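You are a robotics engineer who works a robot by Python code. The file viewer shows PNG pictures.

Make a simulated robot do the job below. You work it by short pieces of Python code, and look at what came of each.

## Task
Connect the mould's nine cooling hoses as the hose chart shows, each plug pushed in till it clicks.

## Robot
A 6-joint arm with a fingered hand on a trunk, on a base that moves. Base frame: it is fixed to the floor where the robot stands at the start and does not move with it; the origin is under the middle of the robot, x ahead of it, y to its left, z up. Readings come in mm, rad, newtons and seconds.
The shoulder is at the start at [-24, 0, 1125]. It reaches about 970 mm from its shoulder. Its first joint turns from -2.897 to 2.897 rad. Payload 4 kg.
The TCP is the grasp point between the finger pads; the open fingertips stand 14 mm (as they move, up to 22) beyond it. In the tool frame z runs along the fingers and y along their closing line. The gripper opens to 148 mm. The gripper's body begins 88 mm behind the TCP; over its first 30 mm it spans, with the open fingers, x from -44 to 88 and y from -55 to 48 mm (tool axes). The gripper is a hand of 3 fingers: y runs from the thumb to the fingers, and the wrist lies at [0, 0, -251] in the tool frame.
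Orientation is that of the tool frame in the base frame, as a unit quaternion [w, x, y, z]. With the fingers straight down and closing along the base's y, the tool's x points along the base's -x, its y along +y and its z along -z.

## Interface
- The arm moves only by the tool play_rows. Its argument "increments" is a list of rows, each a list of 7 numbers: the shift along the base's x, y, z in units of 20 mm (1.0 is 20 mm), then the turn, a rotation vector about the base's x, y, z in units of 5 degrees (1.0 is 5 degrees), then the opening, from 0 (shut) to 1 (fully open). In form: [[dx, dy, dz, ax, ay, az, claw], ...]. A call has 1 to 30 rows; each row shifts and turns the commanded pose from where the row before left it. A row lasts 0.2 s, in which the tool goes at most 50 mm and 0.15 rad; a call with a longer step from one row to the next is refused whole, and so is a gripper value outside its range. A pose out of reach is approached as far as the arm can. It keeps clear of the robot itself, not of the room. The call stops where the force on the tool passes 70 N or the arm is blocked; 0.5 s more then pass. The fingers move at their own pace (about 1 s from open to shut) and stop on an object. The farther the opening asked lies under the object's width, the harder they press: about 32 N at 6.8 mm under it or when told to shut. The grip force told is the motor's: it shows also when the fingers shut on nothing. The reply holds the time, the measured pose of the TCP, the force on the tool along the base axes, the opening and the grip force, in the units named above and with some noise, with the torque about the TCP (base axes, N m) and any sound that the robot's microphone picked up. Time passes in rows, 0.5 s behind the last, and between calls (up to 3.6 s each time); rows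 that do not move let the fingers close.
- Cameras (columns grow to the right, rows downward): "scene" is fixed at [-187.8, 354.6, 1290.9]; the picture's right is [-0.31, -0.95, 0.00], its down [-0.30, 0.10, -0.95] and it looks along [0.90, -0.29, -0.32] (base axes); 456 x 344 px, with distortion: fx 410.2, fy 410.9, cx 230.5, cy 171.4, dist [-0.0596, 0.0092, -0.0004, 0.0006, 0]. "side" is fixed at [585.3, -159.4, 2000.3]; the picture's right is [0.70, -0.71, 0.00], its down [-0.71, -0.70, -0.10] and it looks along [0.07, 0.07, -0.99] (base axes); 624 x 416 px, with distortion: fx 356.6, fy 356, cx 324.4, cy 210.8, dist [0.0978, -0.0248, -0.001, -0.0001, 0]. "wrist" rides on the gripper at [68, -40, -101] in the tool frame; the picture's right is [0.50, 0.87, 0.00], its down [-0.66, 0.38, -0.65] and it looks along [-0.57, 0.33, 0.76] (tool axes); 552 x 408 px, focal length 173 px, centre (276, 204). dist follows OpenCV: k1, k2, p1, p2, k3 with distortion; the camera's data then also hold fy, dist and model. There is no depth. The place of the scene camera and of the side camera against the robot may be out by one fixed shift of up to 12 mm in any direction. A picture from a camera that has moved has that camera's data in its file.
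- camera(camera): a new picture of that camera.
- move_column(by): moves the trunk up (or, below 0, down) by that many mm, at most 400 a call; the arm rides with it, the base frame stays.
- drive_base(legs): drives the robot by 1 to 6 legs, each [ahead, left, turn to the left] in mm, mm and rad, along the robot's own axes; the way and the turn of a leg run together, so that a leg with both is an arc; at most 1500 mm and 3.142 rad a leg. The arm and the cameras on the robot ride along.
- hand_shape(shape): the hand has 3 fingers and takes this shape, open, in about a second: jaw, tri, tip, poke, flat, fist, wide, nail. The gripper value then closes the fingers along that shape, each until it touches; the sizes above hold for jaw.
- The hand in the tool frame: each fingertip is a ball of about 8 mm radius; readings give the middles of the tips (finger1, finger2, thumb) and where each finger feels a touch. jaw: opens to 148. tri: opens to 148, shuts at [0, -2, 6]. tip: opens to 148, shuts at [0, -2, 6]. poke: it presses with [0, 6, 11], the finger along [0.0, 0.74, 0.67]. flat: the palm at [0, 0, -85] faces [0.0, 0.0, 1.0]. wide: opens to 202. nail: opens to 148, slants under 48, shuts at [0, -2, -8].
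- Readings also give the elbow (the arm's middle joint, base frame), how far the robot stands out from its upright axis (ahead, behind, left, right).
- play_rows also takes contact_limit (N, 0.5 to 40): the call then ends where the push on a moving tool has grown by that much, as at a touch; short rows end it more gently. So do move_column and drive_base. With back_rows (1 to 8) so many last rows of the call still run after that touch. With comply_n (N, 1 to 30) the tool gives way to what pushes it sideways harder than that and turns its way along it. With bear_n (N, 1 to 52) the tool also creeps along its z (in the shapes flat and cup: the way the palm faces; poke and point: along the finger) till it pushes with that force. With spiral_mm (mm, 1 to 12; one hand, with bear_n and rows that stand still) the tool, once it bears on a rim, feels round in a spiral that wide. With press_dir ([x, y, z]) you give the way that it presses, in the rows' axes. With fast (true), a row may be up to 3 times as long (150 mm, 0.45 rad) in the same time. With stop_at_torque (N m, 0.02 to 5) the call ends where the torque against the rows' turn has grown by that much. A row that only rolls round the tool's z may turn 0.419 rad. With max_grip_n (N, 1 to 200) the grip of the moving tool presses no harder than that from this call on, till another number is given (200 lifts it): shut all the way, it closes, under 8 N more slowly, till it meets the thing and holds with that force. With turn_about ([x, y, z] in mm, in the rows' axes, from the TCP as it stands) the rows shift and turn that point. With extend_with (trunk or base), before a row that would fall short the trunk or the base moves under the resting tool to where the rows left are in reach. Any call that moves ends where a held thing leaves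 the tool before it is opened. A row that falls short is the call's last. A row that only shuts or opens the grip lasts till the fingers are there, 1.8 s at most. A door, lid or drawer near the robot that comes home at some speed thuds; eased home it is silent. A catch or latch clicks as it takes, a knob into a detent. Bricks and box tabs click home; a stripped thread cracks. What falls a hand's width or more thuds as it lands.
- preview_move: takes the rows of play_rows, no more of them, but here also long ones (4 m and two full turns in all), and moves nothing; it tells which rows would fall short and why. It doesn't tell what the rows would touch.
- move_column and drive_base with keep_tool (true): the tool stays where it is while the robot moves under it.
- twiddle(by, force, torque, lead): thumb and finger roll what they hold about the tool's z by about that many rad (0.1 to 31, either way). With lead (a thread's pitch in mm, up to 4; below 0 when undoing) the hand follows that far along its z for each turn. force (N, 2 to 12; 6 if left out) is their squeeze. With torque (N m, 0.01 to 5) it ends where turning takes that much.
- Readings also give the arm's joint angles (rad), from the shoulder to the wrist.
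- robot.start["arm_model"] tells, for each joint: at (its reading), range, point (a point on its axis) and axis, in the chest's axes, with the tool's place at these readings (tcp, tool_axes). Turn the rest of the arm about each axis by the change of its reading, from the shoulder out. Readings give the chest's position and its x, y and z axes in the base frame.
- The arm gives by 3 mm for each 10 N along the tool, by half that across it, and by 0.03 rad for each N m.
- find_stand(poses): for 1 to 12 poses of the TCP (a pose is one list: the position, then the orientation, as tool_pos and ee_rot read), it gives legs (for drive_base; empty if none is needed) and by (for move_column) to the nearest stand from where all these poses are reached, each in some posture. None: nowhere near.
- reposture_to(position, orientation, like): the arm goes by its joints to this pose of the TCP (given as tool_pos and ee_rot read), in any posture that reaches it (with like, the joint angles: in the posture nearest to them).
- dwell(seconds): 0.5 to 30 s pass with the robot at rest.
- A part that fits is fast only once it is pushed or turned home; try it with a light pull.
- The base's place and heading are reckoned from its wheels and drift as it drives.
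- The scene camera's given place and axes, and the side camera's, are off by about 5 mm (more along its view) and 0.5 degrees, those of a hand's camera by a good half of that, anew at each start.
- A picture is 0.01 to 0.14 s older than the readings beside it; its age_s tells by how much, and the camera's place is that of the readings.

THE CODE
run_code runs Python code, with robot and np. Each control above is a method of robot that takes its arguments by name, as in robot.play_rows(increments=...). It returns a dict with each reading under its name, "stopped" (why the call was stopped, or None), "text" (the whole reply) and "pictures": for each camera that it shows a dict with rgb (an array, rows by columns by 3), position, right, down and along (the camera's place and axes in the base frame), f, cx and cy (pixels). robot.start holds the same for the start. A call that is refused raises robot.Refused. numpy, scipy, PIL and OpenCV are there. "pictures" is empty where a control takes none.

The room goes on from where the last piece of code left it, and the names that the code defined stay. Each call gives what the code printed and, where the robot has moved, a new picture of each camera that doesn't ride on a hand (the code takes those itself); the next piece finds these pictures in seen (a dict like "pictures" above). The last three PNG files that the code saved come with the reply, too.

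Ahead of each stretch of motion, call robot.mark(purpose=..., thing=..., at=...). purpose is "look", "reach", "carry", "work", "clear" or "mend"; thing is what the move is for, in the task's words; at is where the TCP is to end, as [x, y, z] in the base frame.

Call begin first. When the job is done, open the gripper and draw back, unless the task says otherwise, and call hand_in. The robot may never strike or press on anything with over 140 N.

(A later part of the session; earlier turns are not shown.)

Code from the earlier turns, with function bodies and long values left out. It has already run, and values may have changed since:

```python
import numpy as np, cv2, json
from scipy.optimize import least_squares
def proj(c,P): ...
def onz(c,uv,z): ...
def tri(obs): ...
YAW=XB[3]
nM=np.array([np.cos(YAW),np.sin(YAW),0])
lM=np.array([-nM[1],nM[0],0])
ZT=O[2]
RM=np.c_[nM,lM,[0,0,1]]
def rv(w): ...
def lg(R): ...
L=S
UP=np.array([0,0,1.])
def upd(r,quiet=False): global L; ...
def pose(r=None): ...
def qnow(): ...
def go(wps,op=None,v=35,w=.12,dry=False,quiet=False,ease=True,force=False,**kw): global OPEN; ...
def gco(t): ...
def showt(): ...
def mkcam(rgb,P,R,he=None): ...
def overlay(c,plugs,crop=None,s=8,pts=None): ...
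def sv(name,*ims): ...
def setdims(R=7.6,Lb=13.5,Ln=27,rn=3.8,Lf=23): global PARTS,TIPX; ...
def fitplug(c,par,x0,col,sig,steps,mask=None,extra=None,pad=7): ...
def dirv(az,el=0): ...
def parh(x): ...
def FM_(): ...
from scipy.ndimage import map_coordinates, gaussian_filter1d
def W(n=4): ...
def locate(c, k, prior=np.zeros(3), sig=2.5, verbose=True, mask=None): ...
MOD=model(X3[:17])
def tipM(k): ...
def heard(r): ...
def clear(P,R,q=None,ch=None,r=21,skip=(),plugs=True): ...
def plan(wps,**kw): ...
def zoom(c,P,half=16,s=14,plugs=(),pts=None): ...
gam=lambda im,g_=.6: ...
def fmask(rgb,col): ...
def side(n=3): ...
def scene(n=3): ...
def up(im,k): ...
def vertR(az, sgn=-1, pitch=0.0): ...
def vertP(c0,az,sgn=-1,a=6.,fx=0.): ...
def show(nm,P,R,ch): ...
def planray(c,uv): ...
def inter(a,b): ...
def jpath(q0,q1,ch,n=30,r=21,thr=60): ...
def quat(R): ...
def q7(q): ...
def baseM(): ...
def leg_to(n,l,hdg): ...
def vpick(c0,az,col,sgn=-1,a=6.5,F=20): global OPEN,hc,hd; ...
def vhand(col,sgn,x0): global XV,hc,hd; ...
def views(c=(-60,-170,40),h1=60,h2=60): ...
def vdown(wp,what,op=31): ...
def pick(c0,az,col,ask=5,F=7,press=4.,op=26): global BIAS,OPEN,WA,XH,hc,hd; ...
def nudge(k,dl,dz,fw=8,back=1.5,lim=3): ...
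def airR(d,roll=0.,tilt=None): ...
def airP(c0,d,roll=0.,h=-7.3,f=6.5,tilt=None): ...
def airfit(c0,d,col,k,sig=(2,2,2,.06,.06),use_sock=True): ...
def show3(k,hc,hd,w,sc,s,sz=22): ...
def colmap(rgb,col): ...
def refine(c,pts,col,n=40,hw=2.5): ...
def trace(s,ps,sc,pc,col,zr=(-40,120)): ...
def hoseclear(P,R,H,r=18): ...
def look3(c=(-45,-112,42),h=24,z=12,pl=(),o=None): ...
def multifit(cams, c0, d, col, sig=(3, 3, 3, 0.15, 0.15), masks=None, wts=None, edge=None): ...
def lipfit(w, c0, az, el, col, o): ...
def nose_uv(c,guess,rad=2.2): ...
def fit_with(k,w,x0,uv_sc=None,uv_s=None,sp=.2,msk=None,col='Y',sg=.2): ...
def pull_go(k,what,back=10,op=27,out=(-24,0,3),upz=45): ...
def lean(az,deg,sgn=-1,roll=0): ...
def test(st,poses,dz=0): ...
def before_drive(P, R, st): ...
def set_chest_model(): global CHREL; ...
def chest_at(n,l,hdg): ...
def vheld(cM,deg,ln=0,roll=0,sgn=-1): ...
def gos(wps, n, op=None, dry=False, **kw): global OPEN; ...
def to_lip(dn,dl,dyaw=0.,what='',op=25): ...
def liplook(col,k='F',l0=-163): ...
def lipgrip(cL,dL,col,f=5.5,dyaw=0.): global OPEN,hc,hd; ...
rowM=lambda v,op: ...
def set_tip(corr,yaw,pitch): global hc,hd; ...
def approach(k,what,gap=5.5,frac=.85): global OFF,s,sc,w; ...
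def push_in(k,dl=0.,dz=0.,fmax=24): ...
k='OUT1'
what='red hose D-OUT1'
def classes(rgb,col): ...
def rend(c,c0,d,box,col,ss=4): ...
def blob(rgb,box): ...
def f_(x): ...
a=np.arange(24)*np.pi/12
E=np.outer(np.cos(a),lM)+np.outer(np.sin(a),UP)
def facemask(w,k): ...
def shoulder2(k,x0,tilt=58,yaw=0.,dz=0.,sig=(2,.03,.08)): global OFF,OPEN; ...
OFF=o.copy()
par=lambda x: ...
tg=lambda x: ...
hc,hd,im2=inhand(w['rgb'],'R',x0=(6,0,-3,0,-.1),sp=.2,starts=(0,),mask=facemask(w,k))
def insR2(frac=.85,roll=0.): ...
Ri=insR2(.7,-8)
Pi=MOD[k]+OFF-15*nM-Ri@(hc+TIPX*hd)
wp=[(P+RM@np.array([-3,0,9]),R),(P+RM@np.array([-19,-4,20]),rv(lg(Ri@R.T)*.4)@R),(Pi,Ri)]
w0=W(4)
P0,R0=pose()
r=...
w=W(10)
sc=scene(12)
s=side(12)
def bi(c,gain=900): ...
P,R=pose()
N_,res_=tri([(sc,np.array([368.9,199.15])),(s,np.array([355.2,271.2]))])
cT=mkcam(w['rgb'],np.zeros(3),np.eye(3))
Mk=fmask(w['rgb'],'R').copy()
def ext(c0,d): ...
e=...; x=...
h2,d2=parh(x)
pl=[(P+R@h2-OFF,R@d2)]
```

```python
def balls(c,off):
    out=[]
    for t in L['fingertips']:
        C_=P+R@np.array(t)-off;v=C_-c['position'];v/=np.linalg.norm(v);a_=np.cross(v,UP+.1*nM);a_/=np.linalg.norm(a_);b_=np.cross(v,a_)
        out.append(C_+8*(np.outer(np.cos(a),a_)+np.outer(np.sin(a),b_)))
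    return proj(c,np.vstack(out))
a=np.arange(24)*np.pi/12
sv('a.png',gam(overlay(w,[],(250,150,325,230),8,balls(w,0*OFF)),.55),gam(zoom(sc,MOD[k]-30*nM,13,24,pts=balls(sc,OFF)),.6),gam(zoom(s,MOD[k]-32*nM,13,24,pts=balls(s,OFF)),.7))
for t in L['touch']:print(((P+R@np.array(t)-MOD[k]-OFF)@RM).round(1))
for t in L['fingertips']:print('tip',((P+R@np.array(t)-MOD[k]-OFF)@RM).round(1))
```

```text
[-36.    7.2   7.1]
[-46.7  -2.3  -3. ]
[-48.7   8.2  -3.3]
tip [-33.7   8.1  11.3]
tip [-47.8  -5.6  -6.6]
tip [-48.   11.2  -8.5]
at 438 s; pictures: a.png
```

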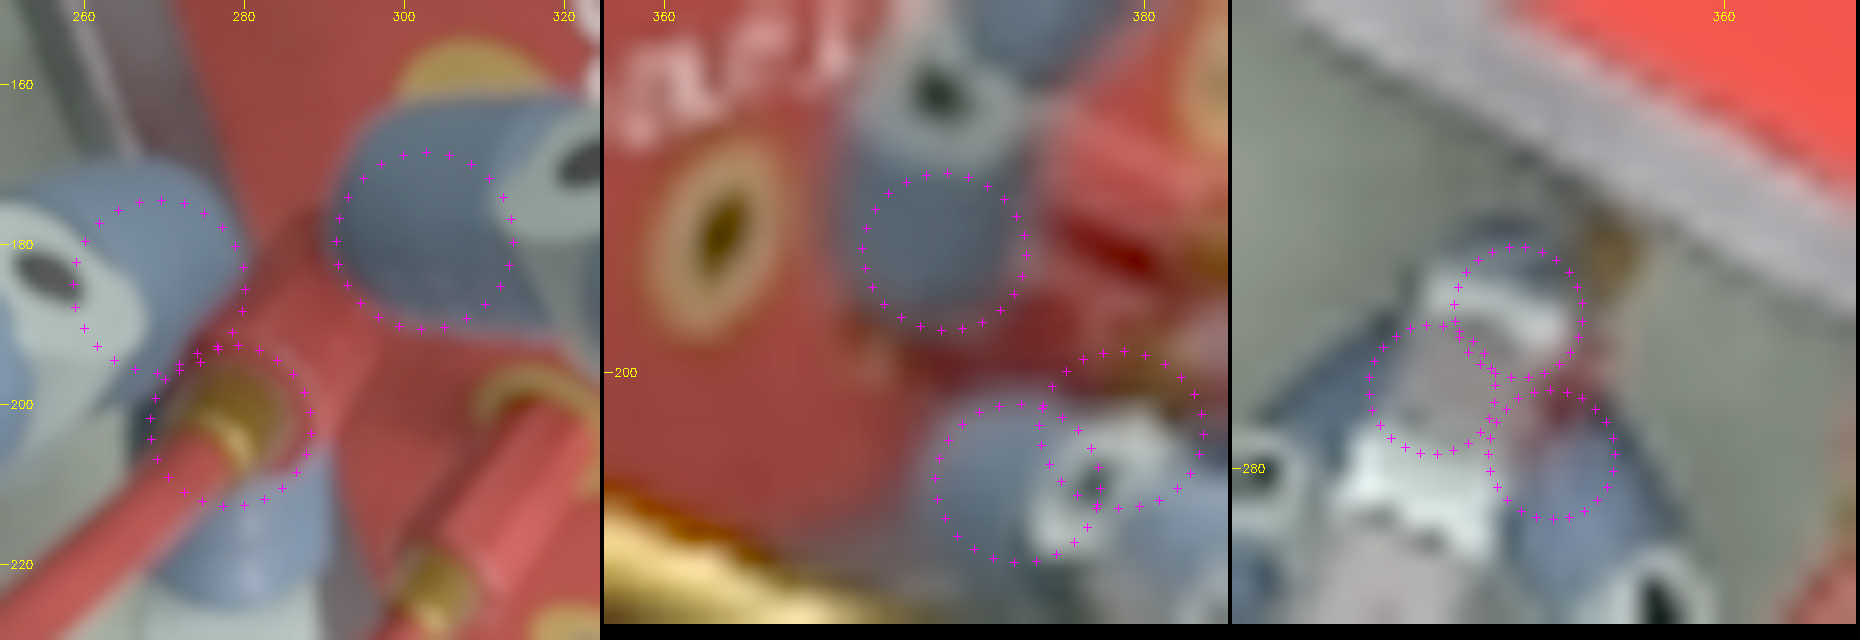

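```python
tipw=MOD[k]+OFF+RM@np.array([-16.2,-.1,-6.8]);dw=dirv(YAW+np.radians(-6.5),np.radians(-16));hd=R.T@dw;hc=R.T@(tipw-P)-TIPX*hd;print(gco(hc),gco(hd))
H2=trace(s,[(367,282),(362,291),(355,299),(346,307),(336,313),(325,317)],sc,[(385,194),(393,199),(402,207),(410,218),(417,230),(421,243)],'R') if False else np.array([[-40,-256,46],[-55,-255,44],[-70,-253,40],[-85,-250,35],[-100,-246,29],[-120,-238,20]],float)
for fr in(.5,.7):
  for roll in(0,-12,-22):
    Ri=insR2(fr,roll)
    for dep in(0,11):
        Pi=MOD[k]+OFF+dep*nM-Ri@(hc+TIPX*hd)
        print(fr,roll,dep,(Ri[:,2]@RM).round(2),{a_:(round(float(b_[0]),1),b_[1]) for a_,b_ in clear(Pi-OFF,Ri,r=12).items() if b_[0]<15},hoseclear(Pi-OFF,Ri,H2,12)[:2])
```

```text
[ 5.22  1.47 -0.21] [ 0.89  0.22 -0.41]
0.5 0 0 [ 0.9   0.11 -0.43] {'red': (12.0, 0), 'plugOUT2': (-0.1, 14)} (np.float64(-6.3), 15)
0.5 0 11 [ 0.9   0.11 -0.43] {'red': (1.0, 0), 'plugOUT2': (-6.4, 14)} (np.float64(-5.3), 15)
0.5 -12 0 [ 0.9   0.01 -0.44] {'red': (12.0, 0), 'plugOUT2': (1.7, 14)} (np.float64(1.5), 15)
0.5 -12 11 [ 0.9   0.01 -0.44] {'red': (1.0, 0), 'plugOUT2': (-3.8, 14)} (np.float64(0.6), 14)
0.5 -22 0 [ 0.9  -0.06 -0.44] {'red': (12.0, 0), 'table': (14.8, 26), 'plugOUT2': (4.4, 13)} (np.float64(7.2), 14)
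0.5 -22 11 [ 0.9  -0.06 -0.44] {'red': (1.0, 0), 'table': (14.8, 26), 'plugOUT2': (1.0, 14)} (np.float64(5.7), 14)
0.7 0 0 [ 0.92  0.13 -0.38] {'red': (12.6, 0), 'plugOUT2': (-1.2, 14)} (np.float64(-9.4), 15)
0.7 0 11 [ 0.92  0.13 -0.38] {'red': (1.6, 0), 'plugOUT2': (-7.3, 14)} (np.float64(-6.4), 15)
0.7 -12 0 [ 0.92  0.04 -0.4 ] {'red': (12.6, 0), 'plugOUT2': (-0.7, 14)} (np.float64(-1.8), 15)
0.7 -12 11 [ 0.92  0.04 -0.4 ] {'red': (1.6, 0), 'plugOUT2': (-6.5, 14)} (np.float64(-2.0), 14)
0.7 -22 0 [ 0.92 -0.03 -0.4 ] {'red': (12.6, 0), 'table': (11.0, 26), 'plugOUT2': (2.2, 13)} (np.float64(4.6), 14)
0.7 -22 11 [ 0.92 -0.03 -0.4 ] {'red': (1.6, 0), 'table': (11.0, 26), 'plugOUT2': (-2.1, 14)} (np.float64(2.8), 14)
at 438 s; pictures: none, as the robot has not moved
```

```python
Ri=insR2(.5,-20);Pi=MOD[k]+OFF-6*nM-Ri@(hc+TIPX*hd)
robot.mark(purpose='work',thing=what+', plug into '+k,at=list(map(float,Pi+19*nM)))
plan([(Pi,Ri)],r=12,v=5,w=.08)
r=go([(Pi,Ri)],v=5,w=.08,quiet=True);print(FM_(),r['gripper_force'],tipM(k));showt()
w=W(8);sc=scene(12);s=side(12);P,R=pose();pl=[(P+R@hc-OFF,R@hd)]
sv('a.png',gam(zoom(sc,MOD[k]-10*nM,10,30,plugs=pl),.55),zoom(bi(sc,1500),MOD[k]-10*nM,10,30),gam(zoom(s,MOD[k]-20*nM,10,30,plugs=pl),.7))
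sv('b.png',gam(overlay(w,[(P+R@hc,R@hd)],(255,145,345,245),8,proj(w,np.vstack([MOD[j]+OFF+11*E for j in('OUT1','OUT2','OUT3')]))),.55),zoom(bi(s,1200),MOD[k]-20*nM,10,30))
```

```text
rows 7 ikerr 0.0000 margin 0.59 maxstep 0.10 minJ6 0.96 qend [ 1.26  0.94  1.95  1.99  1.07 -2.41]
clear {'red': (20.5, 'sph0', 'row7'), 'table': (18.0, 'sph26', 'row7'), 'plugOUT2': (9.9, 'sph13', 'row7')}
[-0.07  0.12 -0.3 ] 12.2 [-6.71 -2.25  0.53]
tips(f,s,h) [[14.9, -0.5, 9.2], [-3.2, 5.7, -8.2], [0.3, -8.9, -7.6]] touch [[12.2, 0.9, 5.3], [0.4, 4.0, -4.1], [-0.1, -5.0, -2.9]]
at 442 s; pictures: scene, side, a.png, b.png
```

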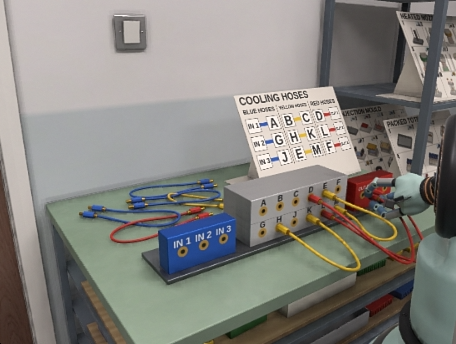

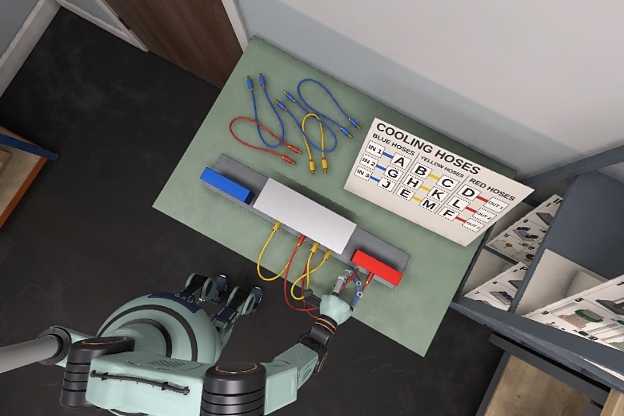

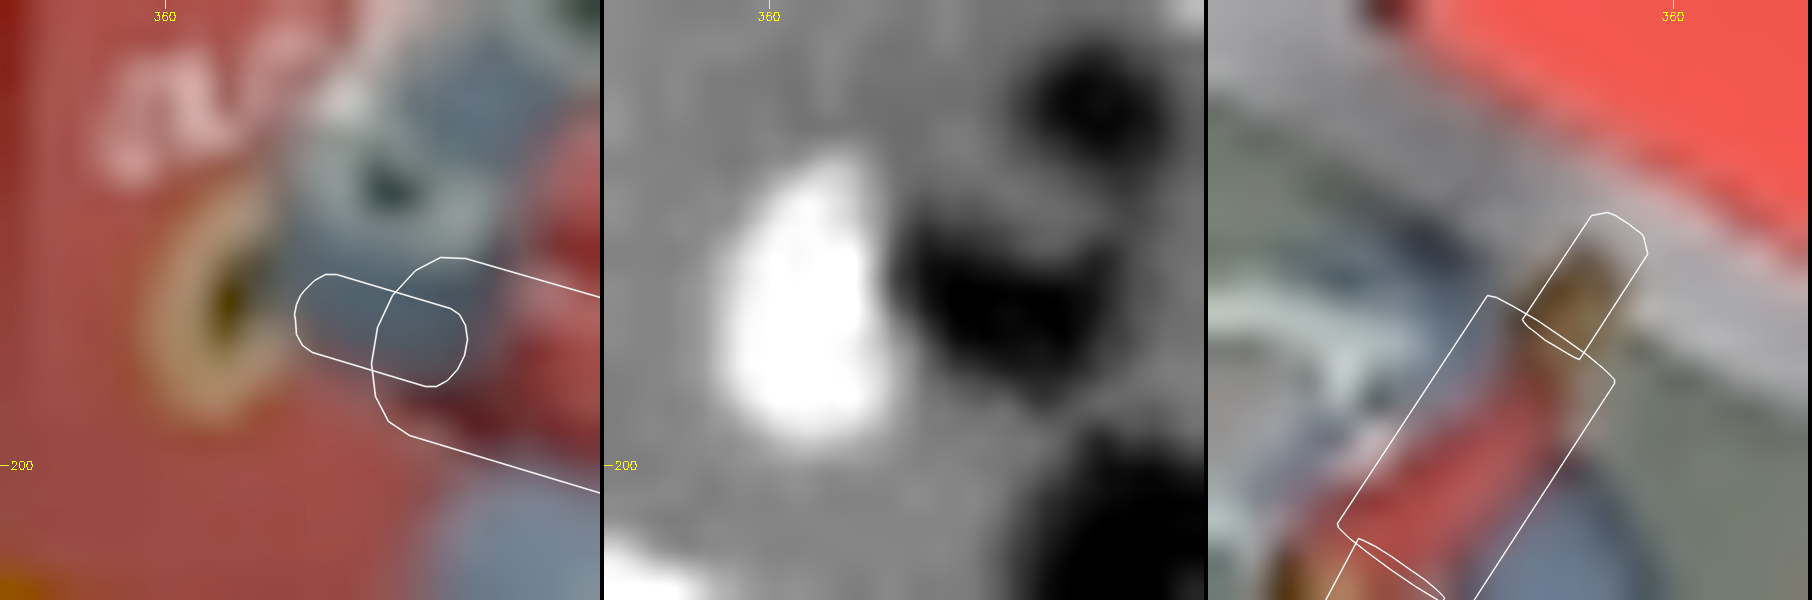

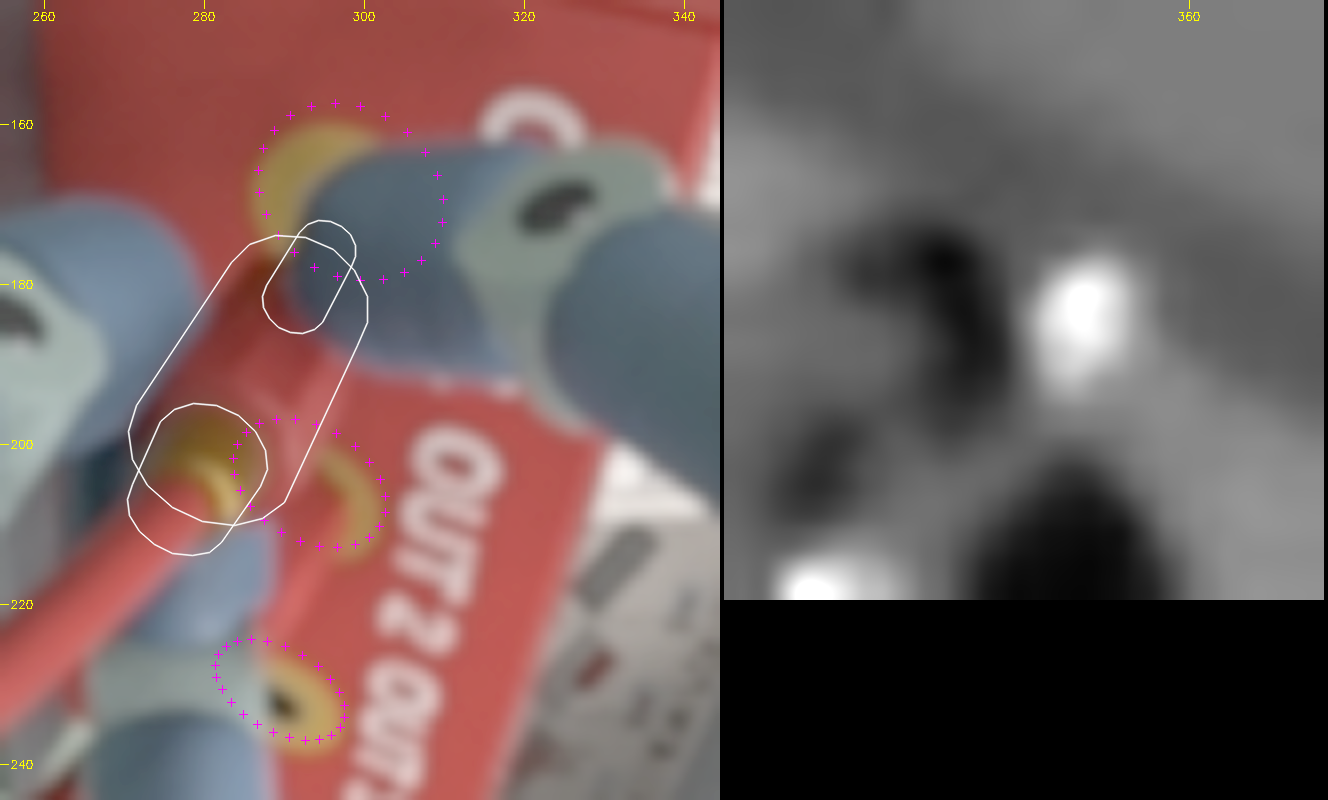

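```python
def ringoff(w,ks,o0,box=None):
    # shift (l,z) that best lays the model rings on the brass seen, partial rings allowed
    f=w['rgb'].astype(np.float32);b=cv2.GaussianBlur((f[...,1]-f[...,2])/(f.sum(2)+20),(0,0),.5);b=np.clip((b-.02)/.08,0,1);fm=fmask(w['rgb'],'R')
    a=np.arange(48)*np.pi/24;E=np.outer(np.cos(a),lM)+np.outer(np.sin(a),UP);out=[]
    for j in ks:
        pts=[]
        for e in E:
            rr=np.arange(7.5,16,.1);uv=proj(w,MOD[j]+o0+np.outer(rr,e));v=map_coordinates(b,uv.T[::-1],order=1);m=map_coordinates(fm,uv.T[::-1],order=1)
            i=np.where((v[:-1]>.5)&(v[1:]<=.5))[0]
            if len(i)==1 and m[max(0,i[0]-8):i[0]+8].min()>.9 and v[max(0,i[0]-12)]>.9:pts.append(rr[i[0]]*np.array([e@lM,e[2]]))
        if len(pts)>=8:
            pts=np.array(pts);o=least_squares(lambda x:np.linalg.norm(pts-x,axis=1)-11.2,[0,0],loss='soft_l1',f_scale=.2);out.append((j,len(pts),o.x.round(2),round(float(np.abs(o.fun).mean()),2)))
    return out
print(ringoff(w,['OUT1','OUT2','OUT3'],OFF-1.5*lM),w['dP']@RM)
def blobc(c,box,thr=.06):
    f=c['rgb'][box[1]:box[3],box[0]:box[2]].astype(np.float32);y=np.clip((f[...,1]-f[...,2])/(f.sum(2)+20)-thr,0,1);Y,X=np.mgrid[box[1]:box[3],box[0]:box[2]];return np.array([(X*y).sum(),(Y*y).sum()])/y.sum()
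for nm,box,z in(('nose',(353,266,360,274),47),('ferr',(344,276,352,284),52)):
    uv=blobc(s,box);print(nm,uv,((onz(s,uv,ZT+z)-MOD[k])@RM).round(1))
u=proj(s,[MOD['OUT2']-33*nM])[0];uv=blobc(s,(int(u[0])-3,int(u[1])-3,int(u[0])+5,int(u[1])+5));print('ref',((onz(s,uv,ZT+47)-MOD['OUT2'])@RM).round(1))
sv('a.png',gam(overlay(w,[],(262,165,312,220),16),.6),gam(zoom(s,MOD[k]-34*nM,14,31),.7))
```

```text
[('OUT1', 18, array([-0.7, -1.7]), 0.37), ('OUT2', 10, array([-1.01,  0.96]), 0.2)] [ 0.32 -0.32  1.64]
nose [356.46 270.08] [-17.7  -1.5  -0.3]
ferr [347.93 279.87] [-55.5   7.9   4.7]
ref [-33.4   0.2  -0.3]
at 442 s; pictures: a.png
```

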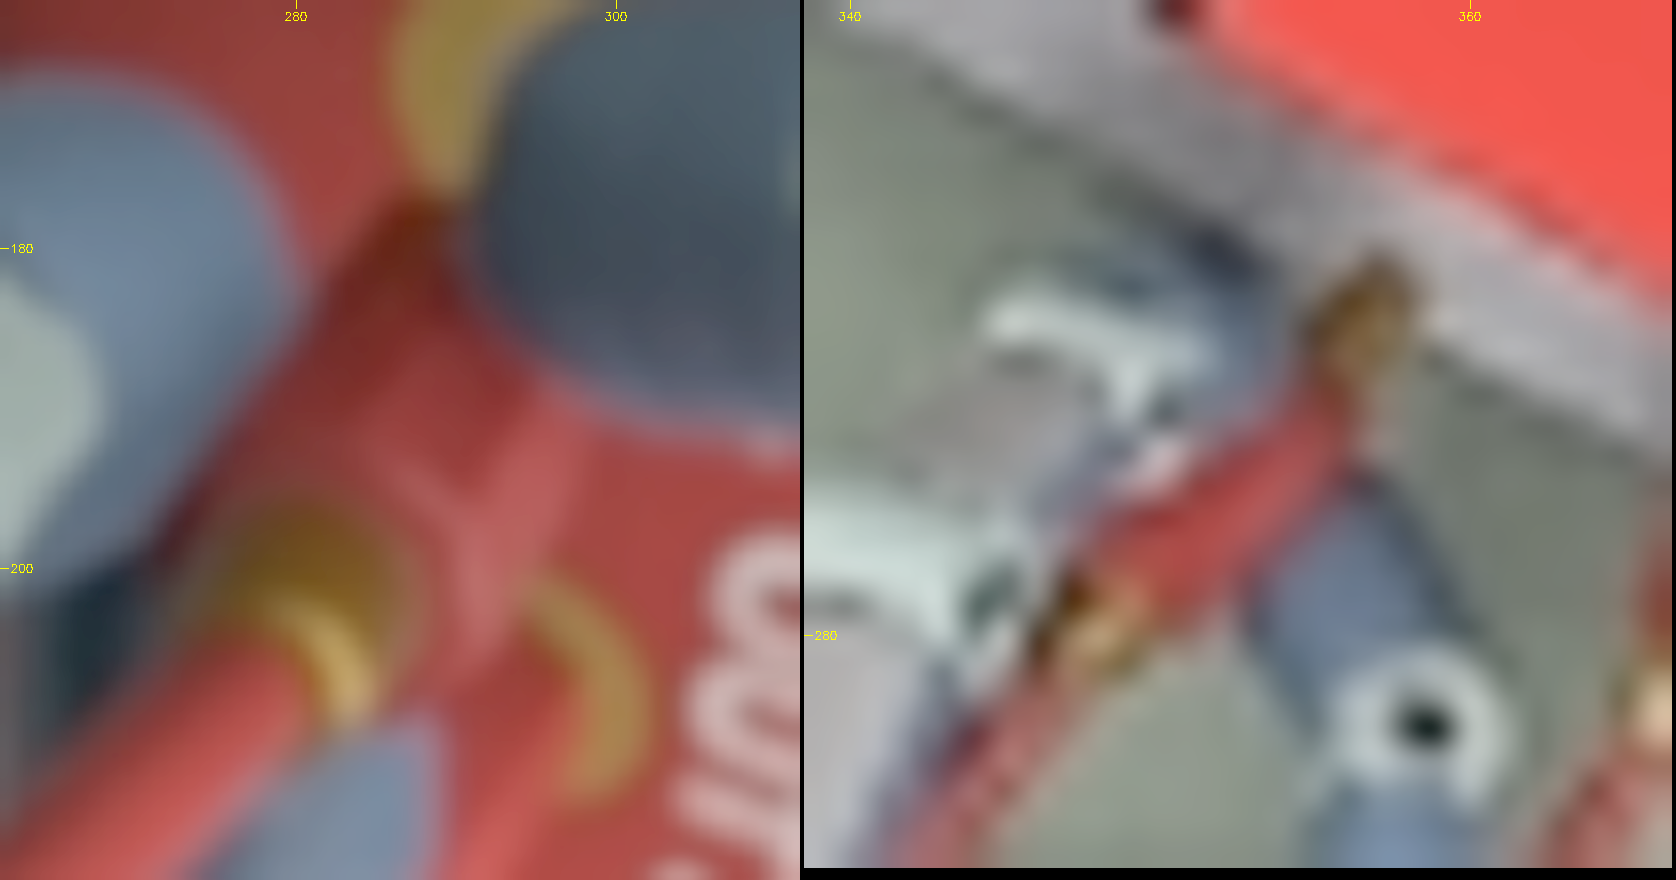

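```python
OFF=OFF+RM@np.array([0,-2.2,-.4]);P,R=pose()
def solve_plug(uvN_s,uvF_s,uvF_w,line_w=None,uvN_sc=None,uvF_sc=None,x0=(-10,0,0,0,-.1),pin=None):
    def par(x):
        d=dirv(YAW+x[3],x[4]);return MOD[k]+RM@np.array(x[:3])-TIPX*d,d
    def f(x):
        c,d=par(x);o=[]
        if uvN_s is not None:o+=list((proj(s,[c+20.8*d])[0]-uvN_s)/.25)
        if uvF_s is not None:o+=list((proj(s,[c-18*d])[0]-uvF_s)/.3)
        if uvF_w is not None:o+=list((proj(w,[c+OFF-17*d])[0]-uvF_w)/.8)
        if line_w is not None:
            A,B=np.array(line_w,float);u=(B-A)/np.linalg.norm(B-A);q=proj(w,[c+OFF-13*d,c+OFF+13*d])-A;cr=u[0]*q[:,1]-u[1]*q[:,0];o.append((cr[1]-cr[0])/.6)
        if uvN_sc is not None:o+=list((proj(sc,[c+20.8*d])[0]-uvN_sc)/.2)
        if uvF_sc is not None:o+=list((proj(sc,[c-18*d])[0]-uvF_sc)/.3)
        o+=list((np.array(x)-x0)/[8,8,8,.3,.3])
        return np.array(o)
    o=least_squares(f,x0);c,d=par(o.x);print('tip',o.x[:3].round(1),'yaw,pitch',np.degrees(o.x[3:]).round(1),'res',o.fun[:-5].round(1),'sd',np.sqrt(np.diag(np.linalg.inv(o.jac.T@o.jac)))[:3].round(1))
    return R.T@(c+OFF-P),R.T@d
h2,d2=solve_plug(np.array([356.46,270.08]),np.array([347.93,279.87]),np.array([280.4,202.6]),[(281.5,202),(334,109)])
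print(gco(h2),gco(d2));pl=[(P+R@h2-OFF,R@d2)]
sv('a.png',gam(overlay(w,[(P+R@h2,R@d2)],(262,165,312,220),11),.6),gam(zoom(sc,MOD[k]-24*nM,12,24,plugs=pl),.6),gam(zoom(s,MOD[k]-34*nM,12,24,plugs=pl),.7))
for t in L['touch']:print(((P+R@np.array(t)-MOD[k]-OFF)@RM).round(1), 'dist from axis %.1f'%np.linalg.norm(np.cross(np.array(t)-h2,d2)),'along %.1f'%((np.array(t)-h2)@d2))
```

```text
tip [-11.2  -2.9   0.8] yaw,pitch [-15.2  -9.1] res [-0.1 -0.1 -0.3 -1.1 -0.2  0.7  0. ] sd [0.6 0.9 1.2]
[2.46 0.11 2.36] [ 0.8   0.33 -0.5 ]
[-28.9   7.8   9.5] dist from axis 7.8 along 6.5
[-36.9  -2.5   1.2] dist from axis 7.3 along 2.8
[-39.4   5.5  -2.3] dist from axis 7.7 along -1.1
at 442 s; pictures: a.png
```

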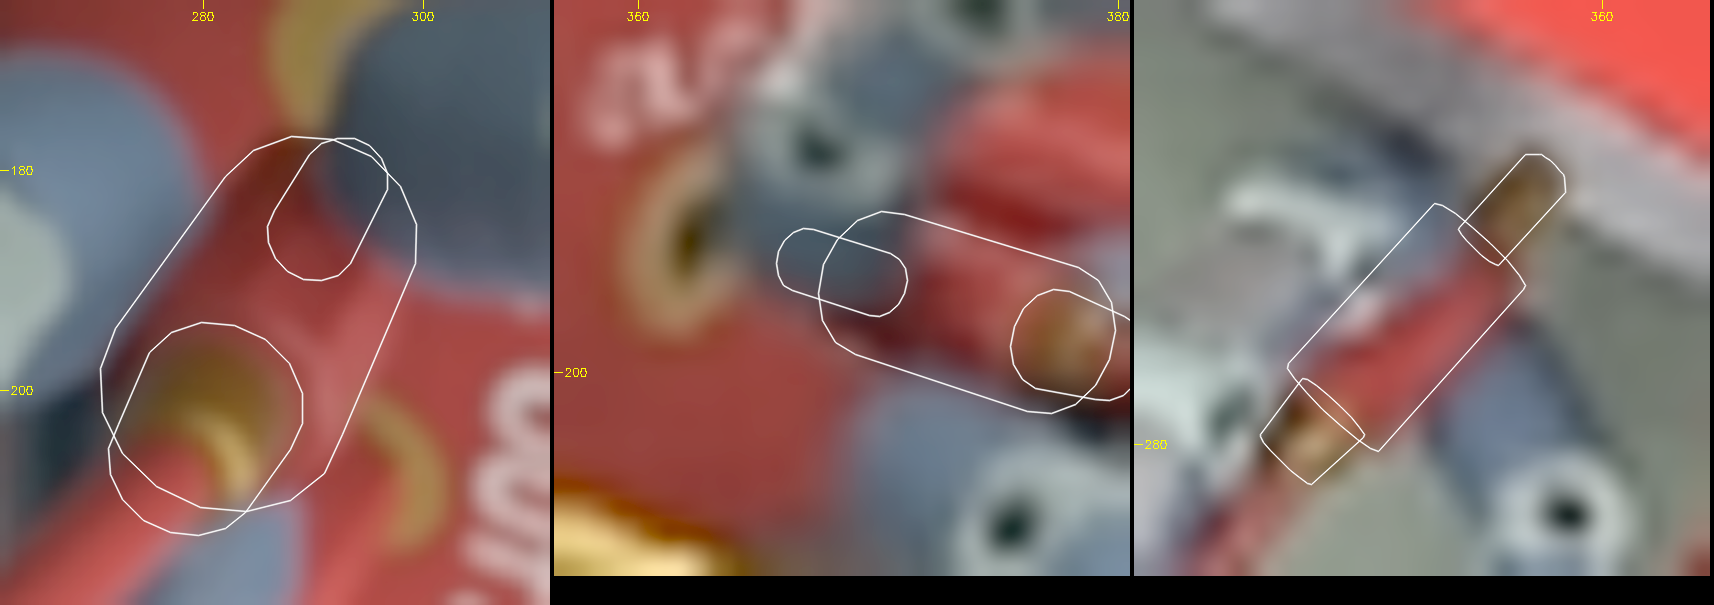

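```python
hc,hd=h2,d2
Ri=insR2(.5,-3)
tip=hc+TIPX*hd;S_=MOD[k]+OFF;pin=hc+1.0*hd;Lp=TIPX-1
byt=lambda d:S_+d*nM-Ri@tip
byp=lambda d:S_+(d-Lp)*nM-Ri@pin
for nm,p in(('t-3',byt(-3)),('t2',byt(2)),('p5',byp(5)),('p10',byp(10))):print(nm,((p-P)@RM).round(1),{a_:(round(float(b_[0]),1),b_[1]) for a_,b_ in clear(p-OFF,Ri,r=12).items() if b_[0]<12},hoseclear(p-OFF,Ri,H2,12)[:2])
r=go([(byt(-5),Ri)],v=4,w=.06,quiet=True);print(tipM(k),FM_());showt()
w=W(6);sc=scene(8);s=side(10);P,R=pose()
u=proj(s,[P+R@(hc+20.8*hd)-OFF,P+R@(hc-18*hd)-OFF]);bx=lambda u,r=3:(int(round(u[0]))-r,int(round(u[1]))-r,int(round(u[0]))+r+1,int(round(u[1]))+r+1)
uN,uF=blobc(s,bx(u[0])),blobc(s,bx(u[1]));print(u,uN,uF,blob(w['rgb'],(268,190,292,214)),ringoff(w,['OUT1','OUT2'],OFF))
pl=[(P+R@hc-OFF,R@hd)]
sv('a.png',gam(overlay(w,[(P+R@hc,R@hd)],(262,155,317,220),9,proj(w,MOD[k]+OFF+11*E)),.6),gam(zoom(sc,MOD[k]-24*nM,12,24,plugs=pl),.6),gam(zoom(s,MOD[k]-30*nM,12,24,plugs=pl),.7))
```

```text
t-3 [ 7.7 -0.9 -3.2] {'table': (8.2, 26), 'plugOUT2': (-0.5, 14)} (np.float64(2.8), 14)
t2 [12.7 -0.9 -3.2] {'red': (7.3, 0), 'table': (8.2, 26), 'plugOUT2': (-2.5, 14)} (np.float64(1.9), 14)
p5 [15.4 -4.4 -5.1] {'red': (4.7, 0), 'table': (6.2, 26), 'plugOUT2': (-6.8, 14)} (np.float64(-1.6), 14)
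p10 [20.4 -4.4 -5.1] {'red': (-0.3, 0), 'table': (6.2, 26), 'plugOUT2': (-6.9, 14)} (np.float64(0.4), 14)
[-4.42  0.2   1.2 ] [-0.79  0.14 -0.7 ]
tips(f,s,h) [[15.7, 0.2, 9.6], [-2.5, 4.1, -9.5], [-1.4, -8.0, -5.8]] touch [[11.5, 3.0, 5.4], [-0.1, 2.4, -4.4], [0.1, -3.2, -3.0]]
[[356.81 267.75]
 [349.34 278.3 ]] [357.14 268.38] [350.09 278.93] [285.05 204.21] [('OUT1', 15, array([ 1.98, -0.08]), 0.16), ('OUT2', 10, array([1.73, 2.04]), 0.17)]
at 444 s; pictures: scene, side, a.png
```

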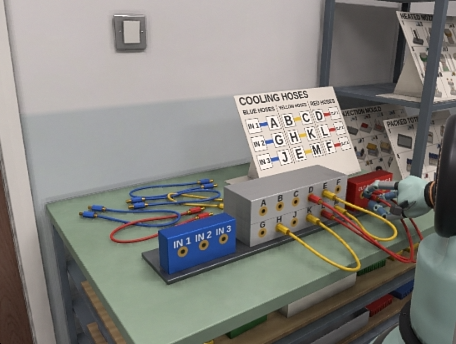

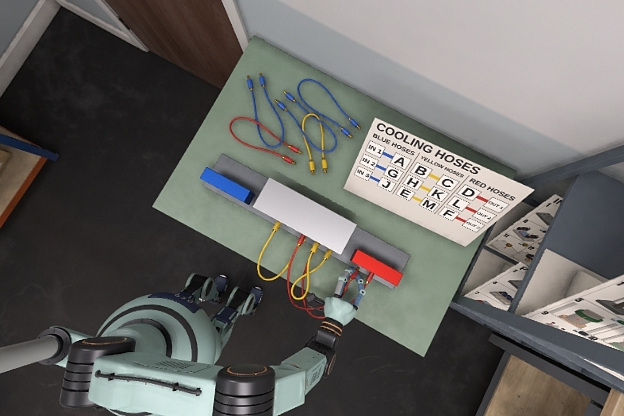

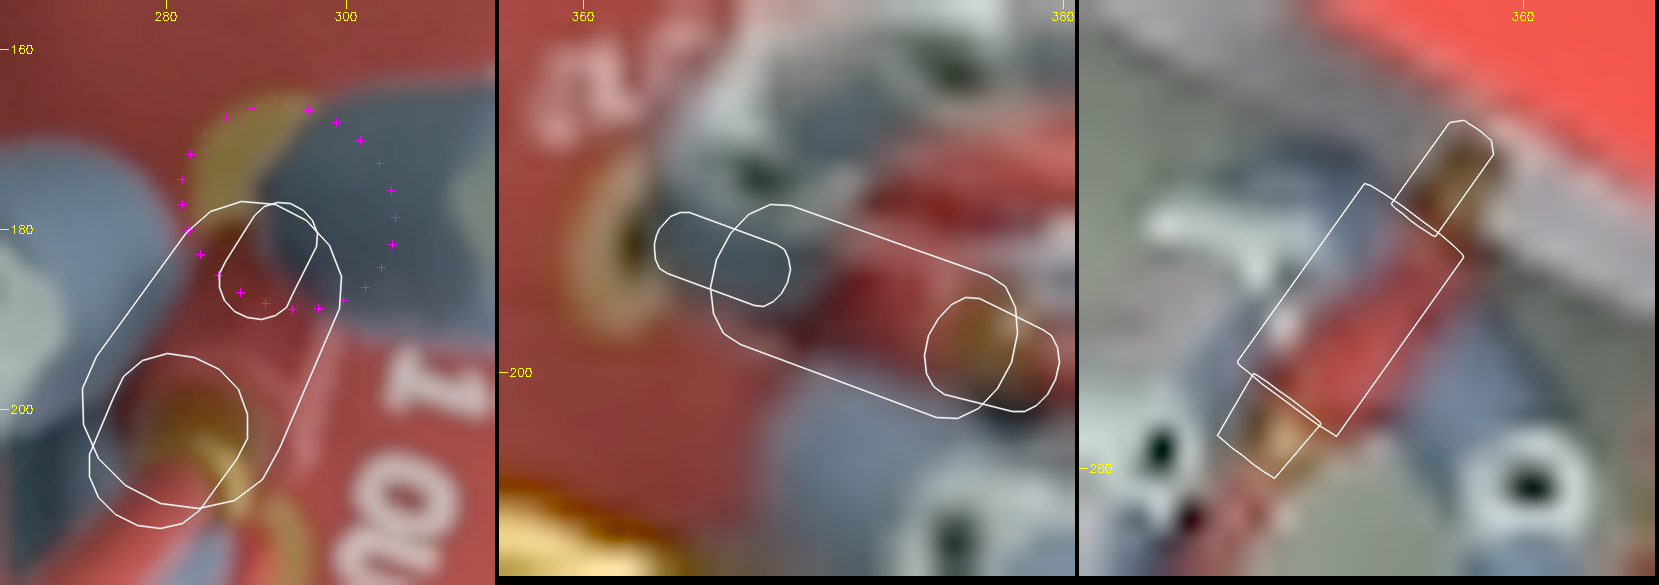

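```python
OFF=OFF+RM@np.array([0,1.9,.3])
h2,d2=solve_plug(uN,uF,np.array([284.0,204.6]),[(285,203),(315,120)],uvF_sc=np.array([376.8,198.9]),x0=(-5,0,0,-.1,-.1))
for t in L['touch']:print('dist from axis %.1f'%np.linalg.norm(np.cross(np.array(t)-h2,d2)),'along %.1f'%((np.array(t)-h2)@d2))
pl=[(P+R@h2-OFF,R@d2)]
sv('a.png',gam(overlay(w,[(P+R@h2,R@d2)],(262,155,317,220),9,proj(w,MOD[k]+OFF+11*E)),.6),gam(zoom(sc,MOD[k]-24*nM,12,24,plugs=pl),.6),gam(zoom(s,MOD[k]-30*nM,12,24,plugs=pl),.7))
hc,hd=h2,d2;t=tipM(k)
if np.abs(t[1:]).max()<4.5:
    c=np.array([0,-t[1]+.3,-t[2]+.2]);ax=(R@hd)@RM
    wp=[(P+RM@(c+[-t[0]-2.5,0,0]),R),(P+RM@(c+[-t[0]+2.5,0,0]),R),(P+RM@(c+[-t[0]+6,ax[1]*16,ax[2]*16]),R),(P+RM@(c+[-t[0]+11,ax[1]*22,ax[2]*22]),R)]
    r=go(wp,v=2.5,ease=False,contact_limit=6,quiet=True);print(tipM(k),FM_(),heard(r),r['gripper_force']);showt()
    w=W(6);sc=scene(8);s=side(10);P,R=pose();pl=[(P+R@hc-OFF,R@hd)]
    sv('b.png',gam(overlay(w,[(P+R@hc,R@hd)],(262,155,317,220),9,proj(w,MOD[k]+OFF+11*E)),.6),gam(zoom(sc,MOD[k]-24*nM,12,24,plugs=pl),.6),gam(zoom(s,MOD[k]-24*nM,12,24,plugs=pl),.7))
```

```text
tip [-4.9 -1.9 -0.2] yaw,pitch [-8.7 -8.5] res [ 0.6 -0.8 -0.9 -1.1 -0.7 -1.  -0.1  2.7 -1.2] sd [0.5 0.9 1. ]
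dist from axis 7.1 along 6.4
dist from axis 7.9 along 3.0
dist from axis 7.7 along 0.6
STOPPED stopped in row 6: the held thing left the tool; the commanded pose is now the measured one
[ 2.23  1.13 -1.43] [ 0.9  -0.48  0.1 ] [] 14.2
tips(f,s,h) [[5.6, 0.2, 4.0], [-1.2, 4.3, -6.1], [1.3, -5.2, -3.8]] touch []
at 447 s; pictures: scene, side, a.png, b.png
```

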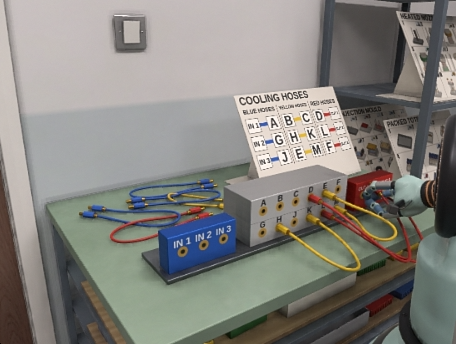

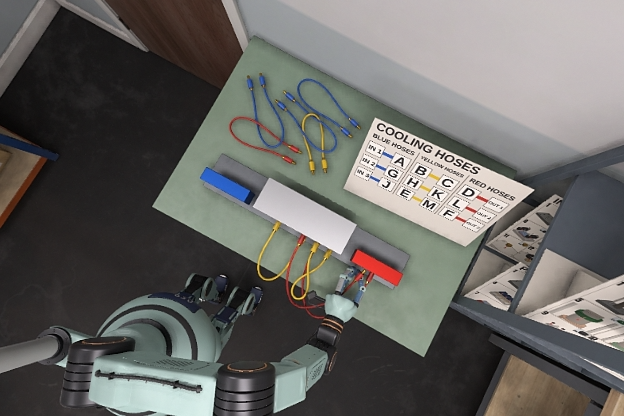

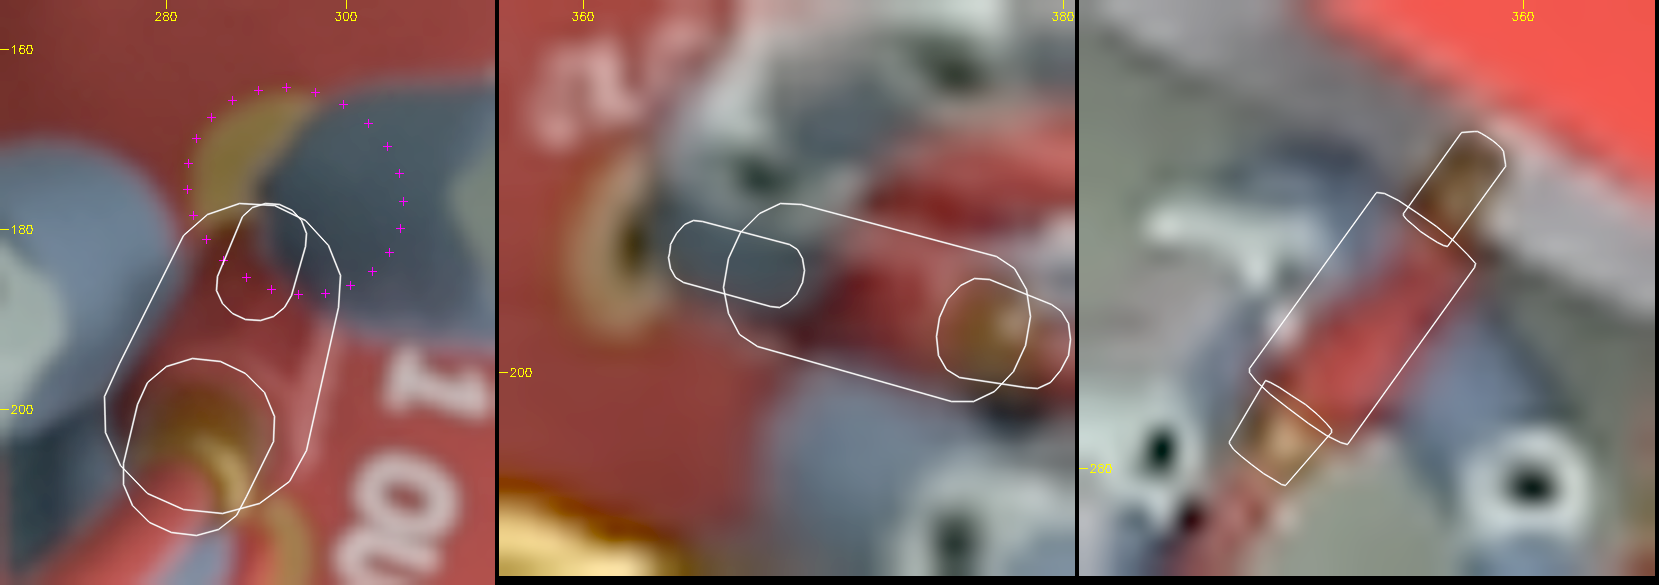

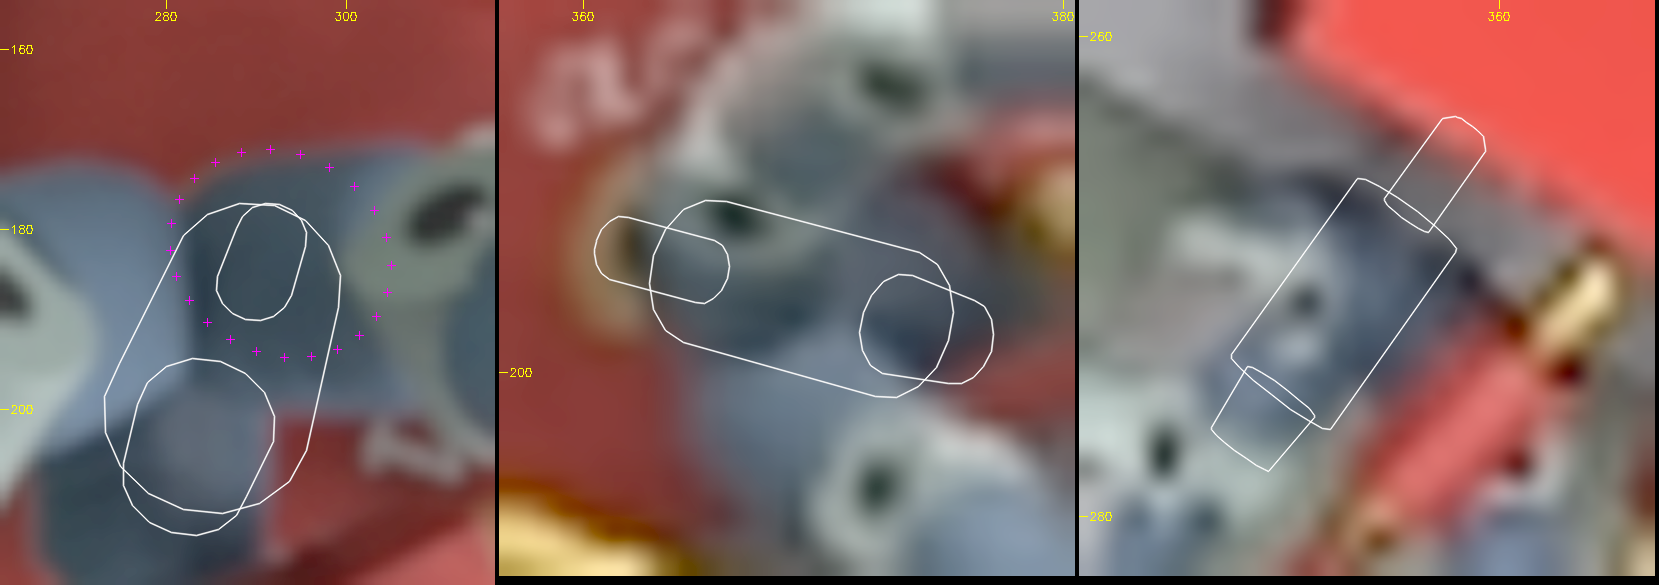

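```python
w=W(6);sc=scene(8);s=side(8)
sv('a.png',gam(zoom(sc,MOD[k]-50*nM-20*lM,30,14),.7),gam(zoom(s,MOD[k]-60*nM-10*lM,30,14),.8));sv('b.png',up(gam(w['rgb'][100:380,110:470],.7),4))
print(L['text'])
```

```text
time: 445.3
tool_pos: [595.1, -265.1, 909.3]
ee_rot: [0.22, 0.603, 0.568, 0.515]
wrist_force: [1.0, -0.2, 0.1]
moment: [-0.02, -0.01, -0.03]
grip_width: 9.8
gripper_force: 14.2
shape: jaw
fingertips: [[5.7, 3.5, 1.7], [-6.9, 1.0, 3.0], [0.8, -5.5, 3.4]]
joint angles: [1.276, 1.016, 0.0, 1.838, 1.871, 1.159, -2.431]
elbow: [307.2, -237.8, 1324.2]
joints allow a turn about the tool's z of: [5.411, -0.524]
trunk travel left (down, up): [-315.0, 2.0]
robot x, y, heading: [65.6, 5.3, 0.464]
stands out: [366.0, 260.0, 350.0, 528.0]
chest position: [35.3, -11.5, 1169.7]
chest axes: [[0.8927, 0.445, -0.0712], [-0.4462, 0.8949, -0.0001], [0.0637, 0.0318, 0.9975]]
stops so far: 1
stopped in row 6: the held thing left the tool; the commanded pose is now the measured one
at 450 s; pictures: a.png, b.png
```

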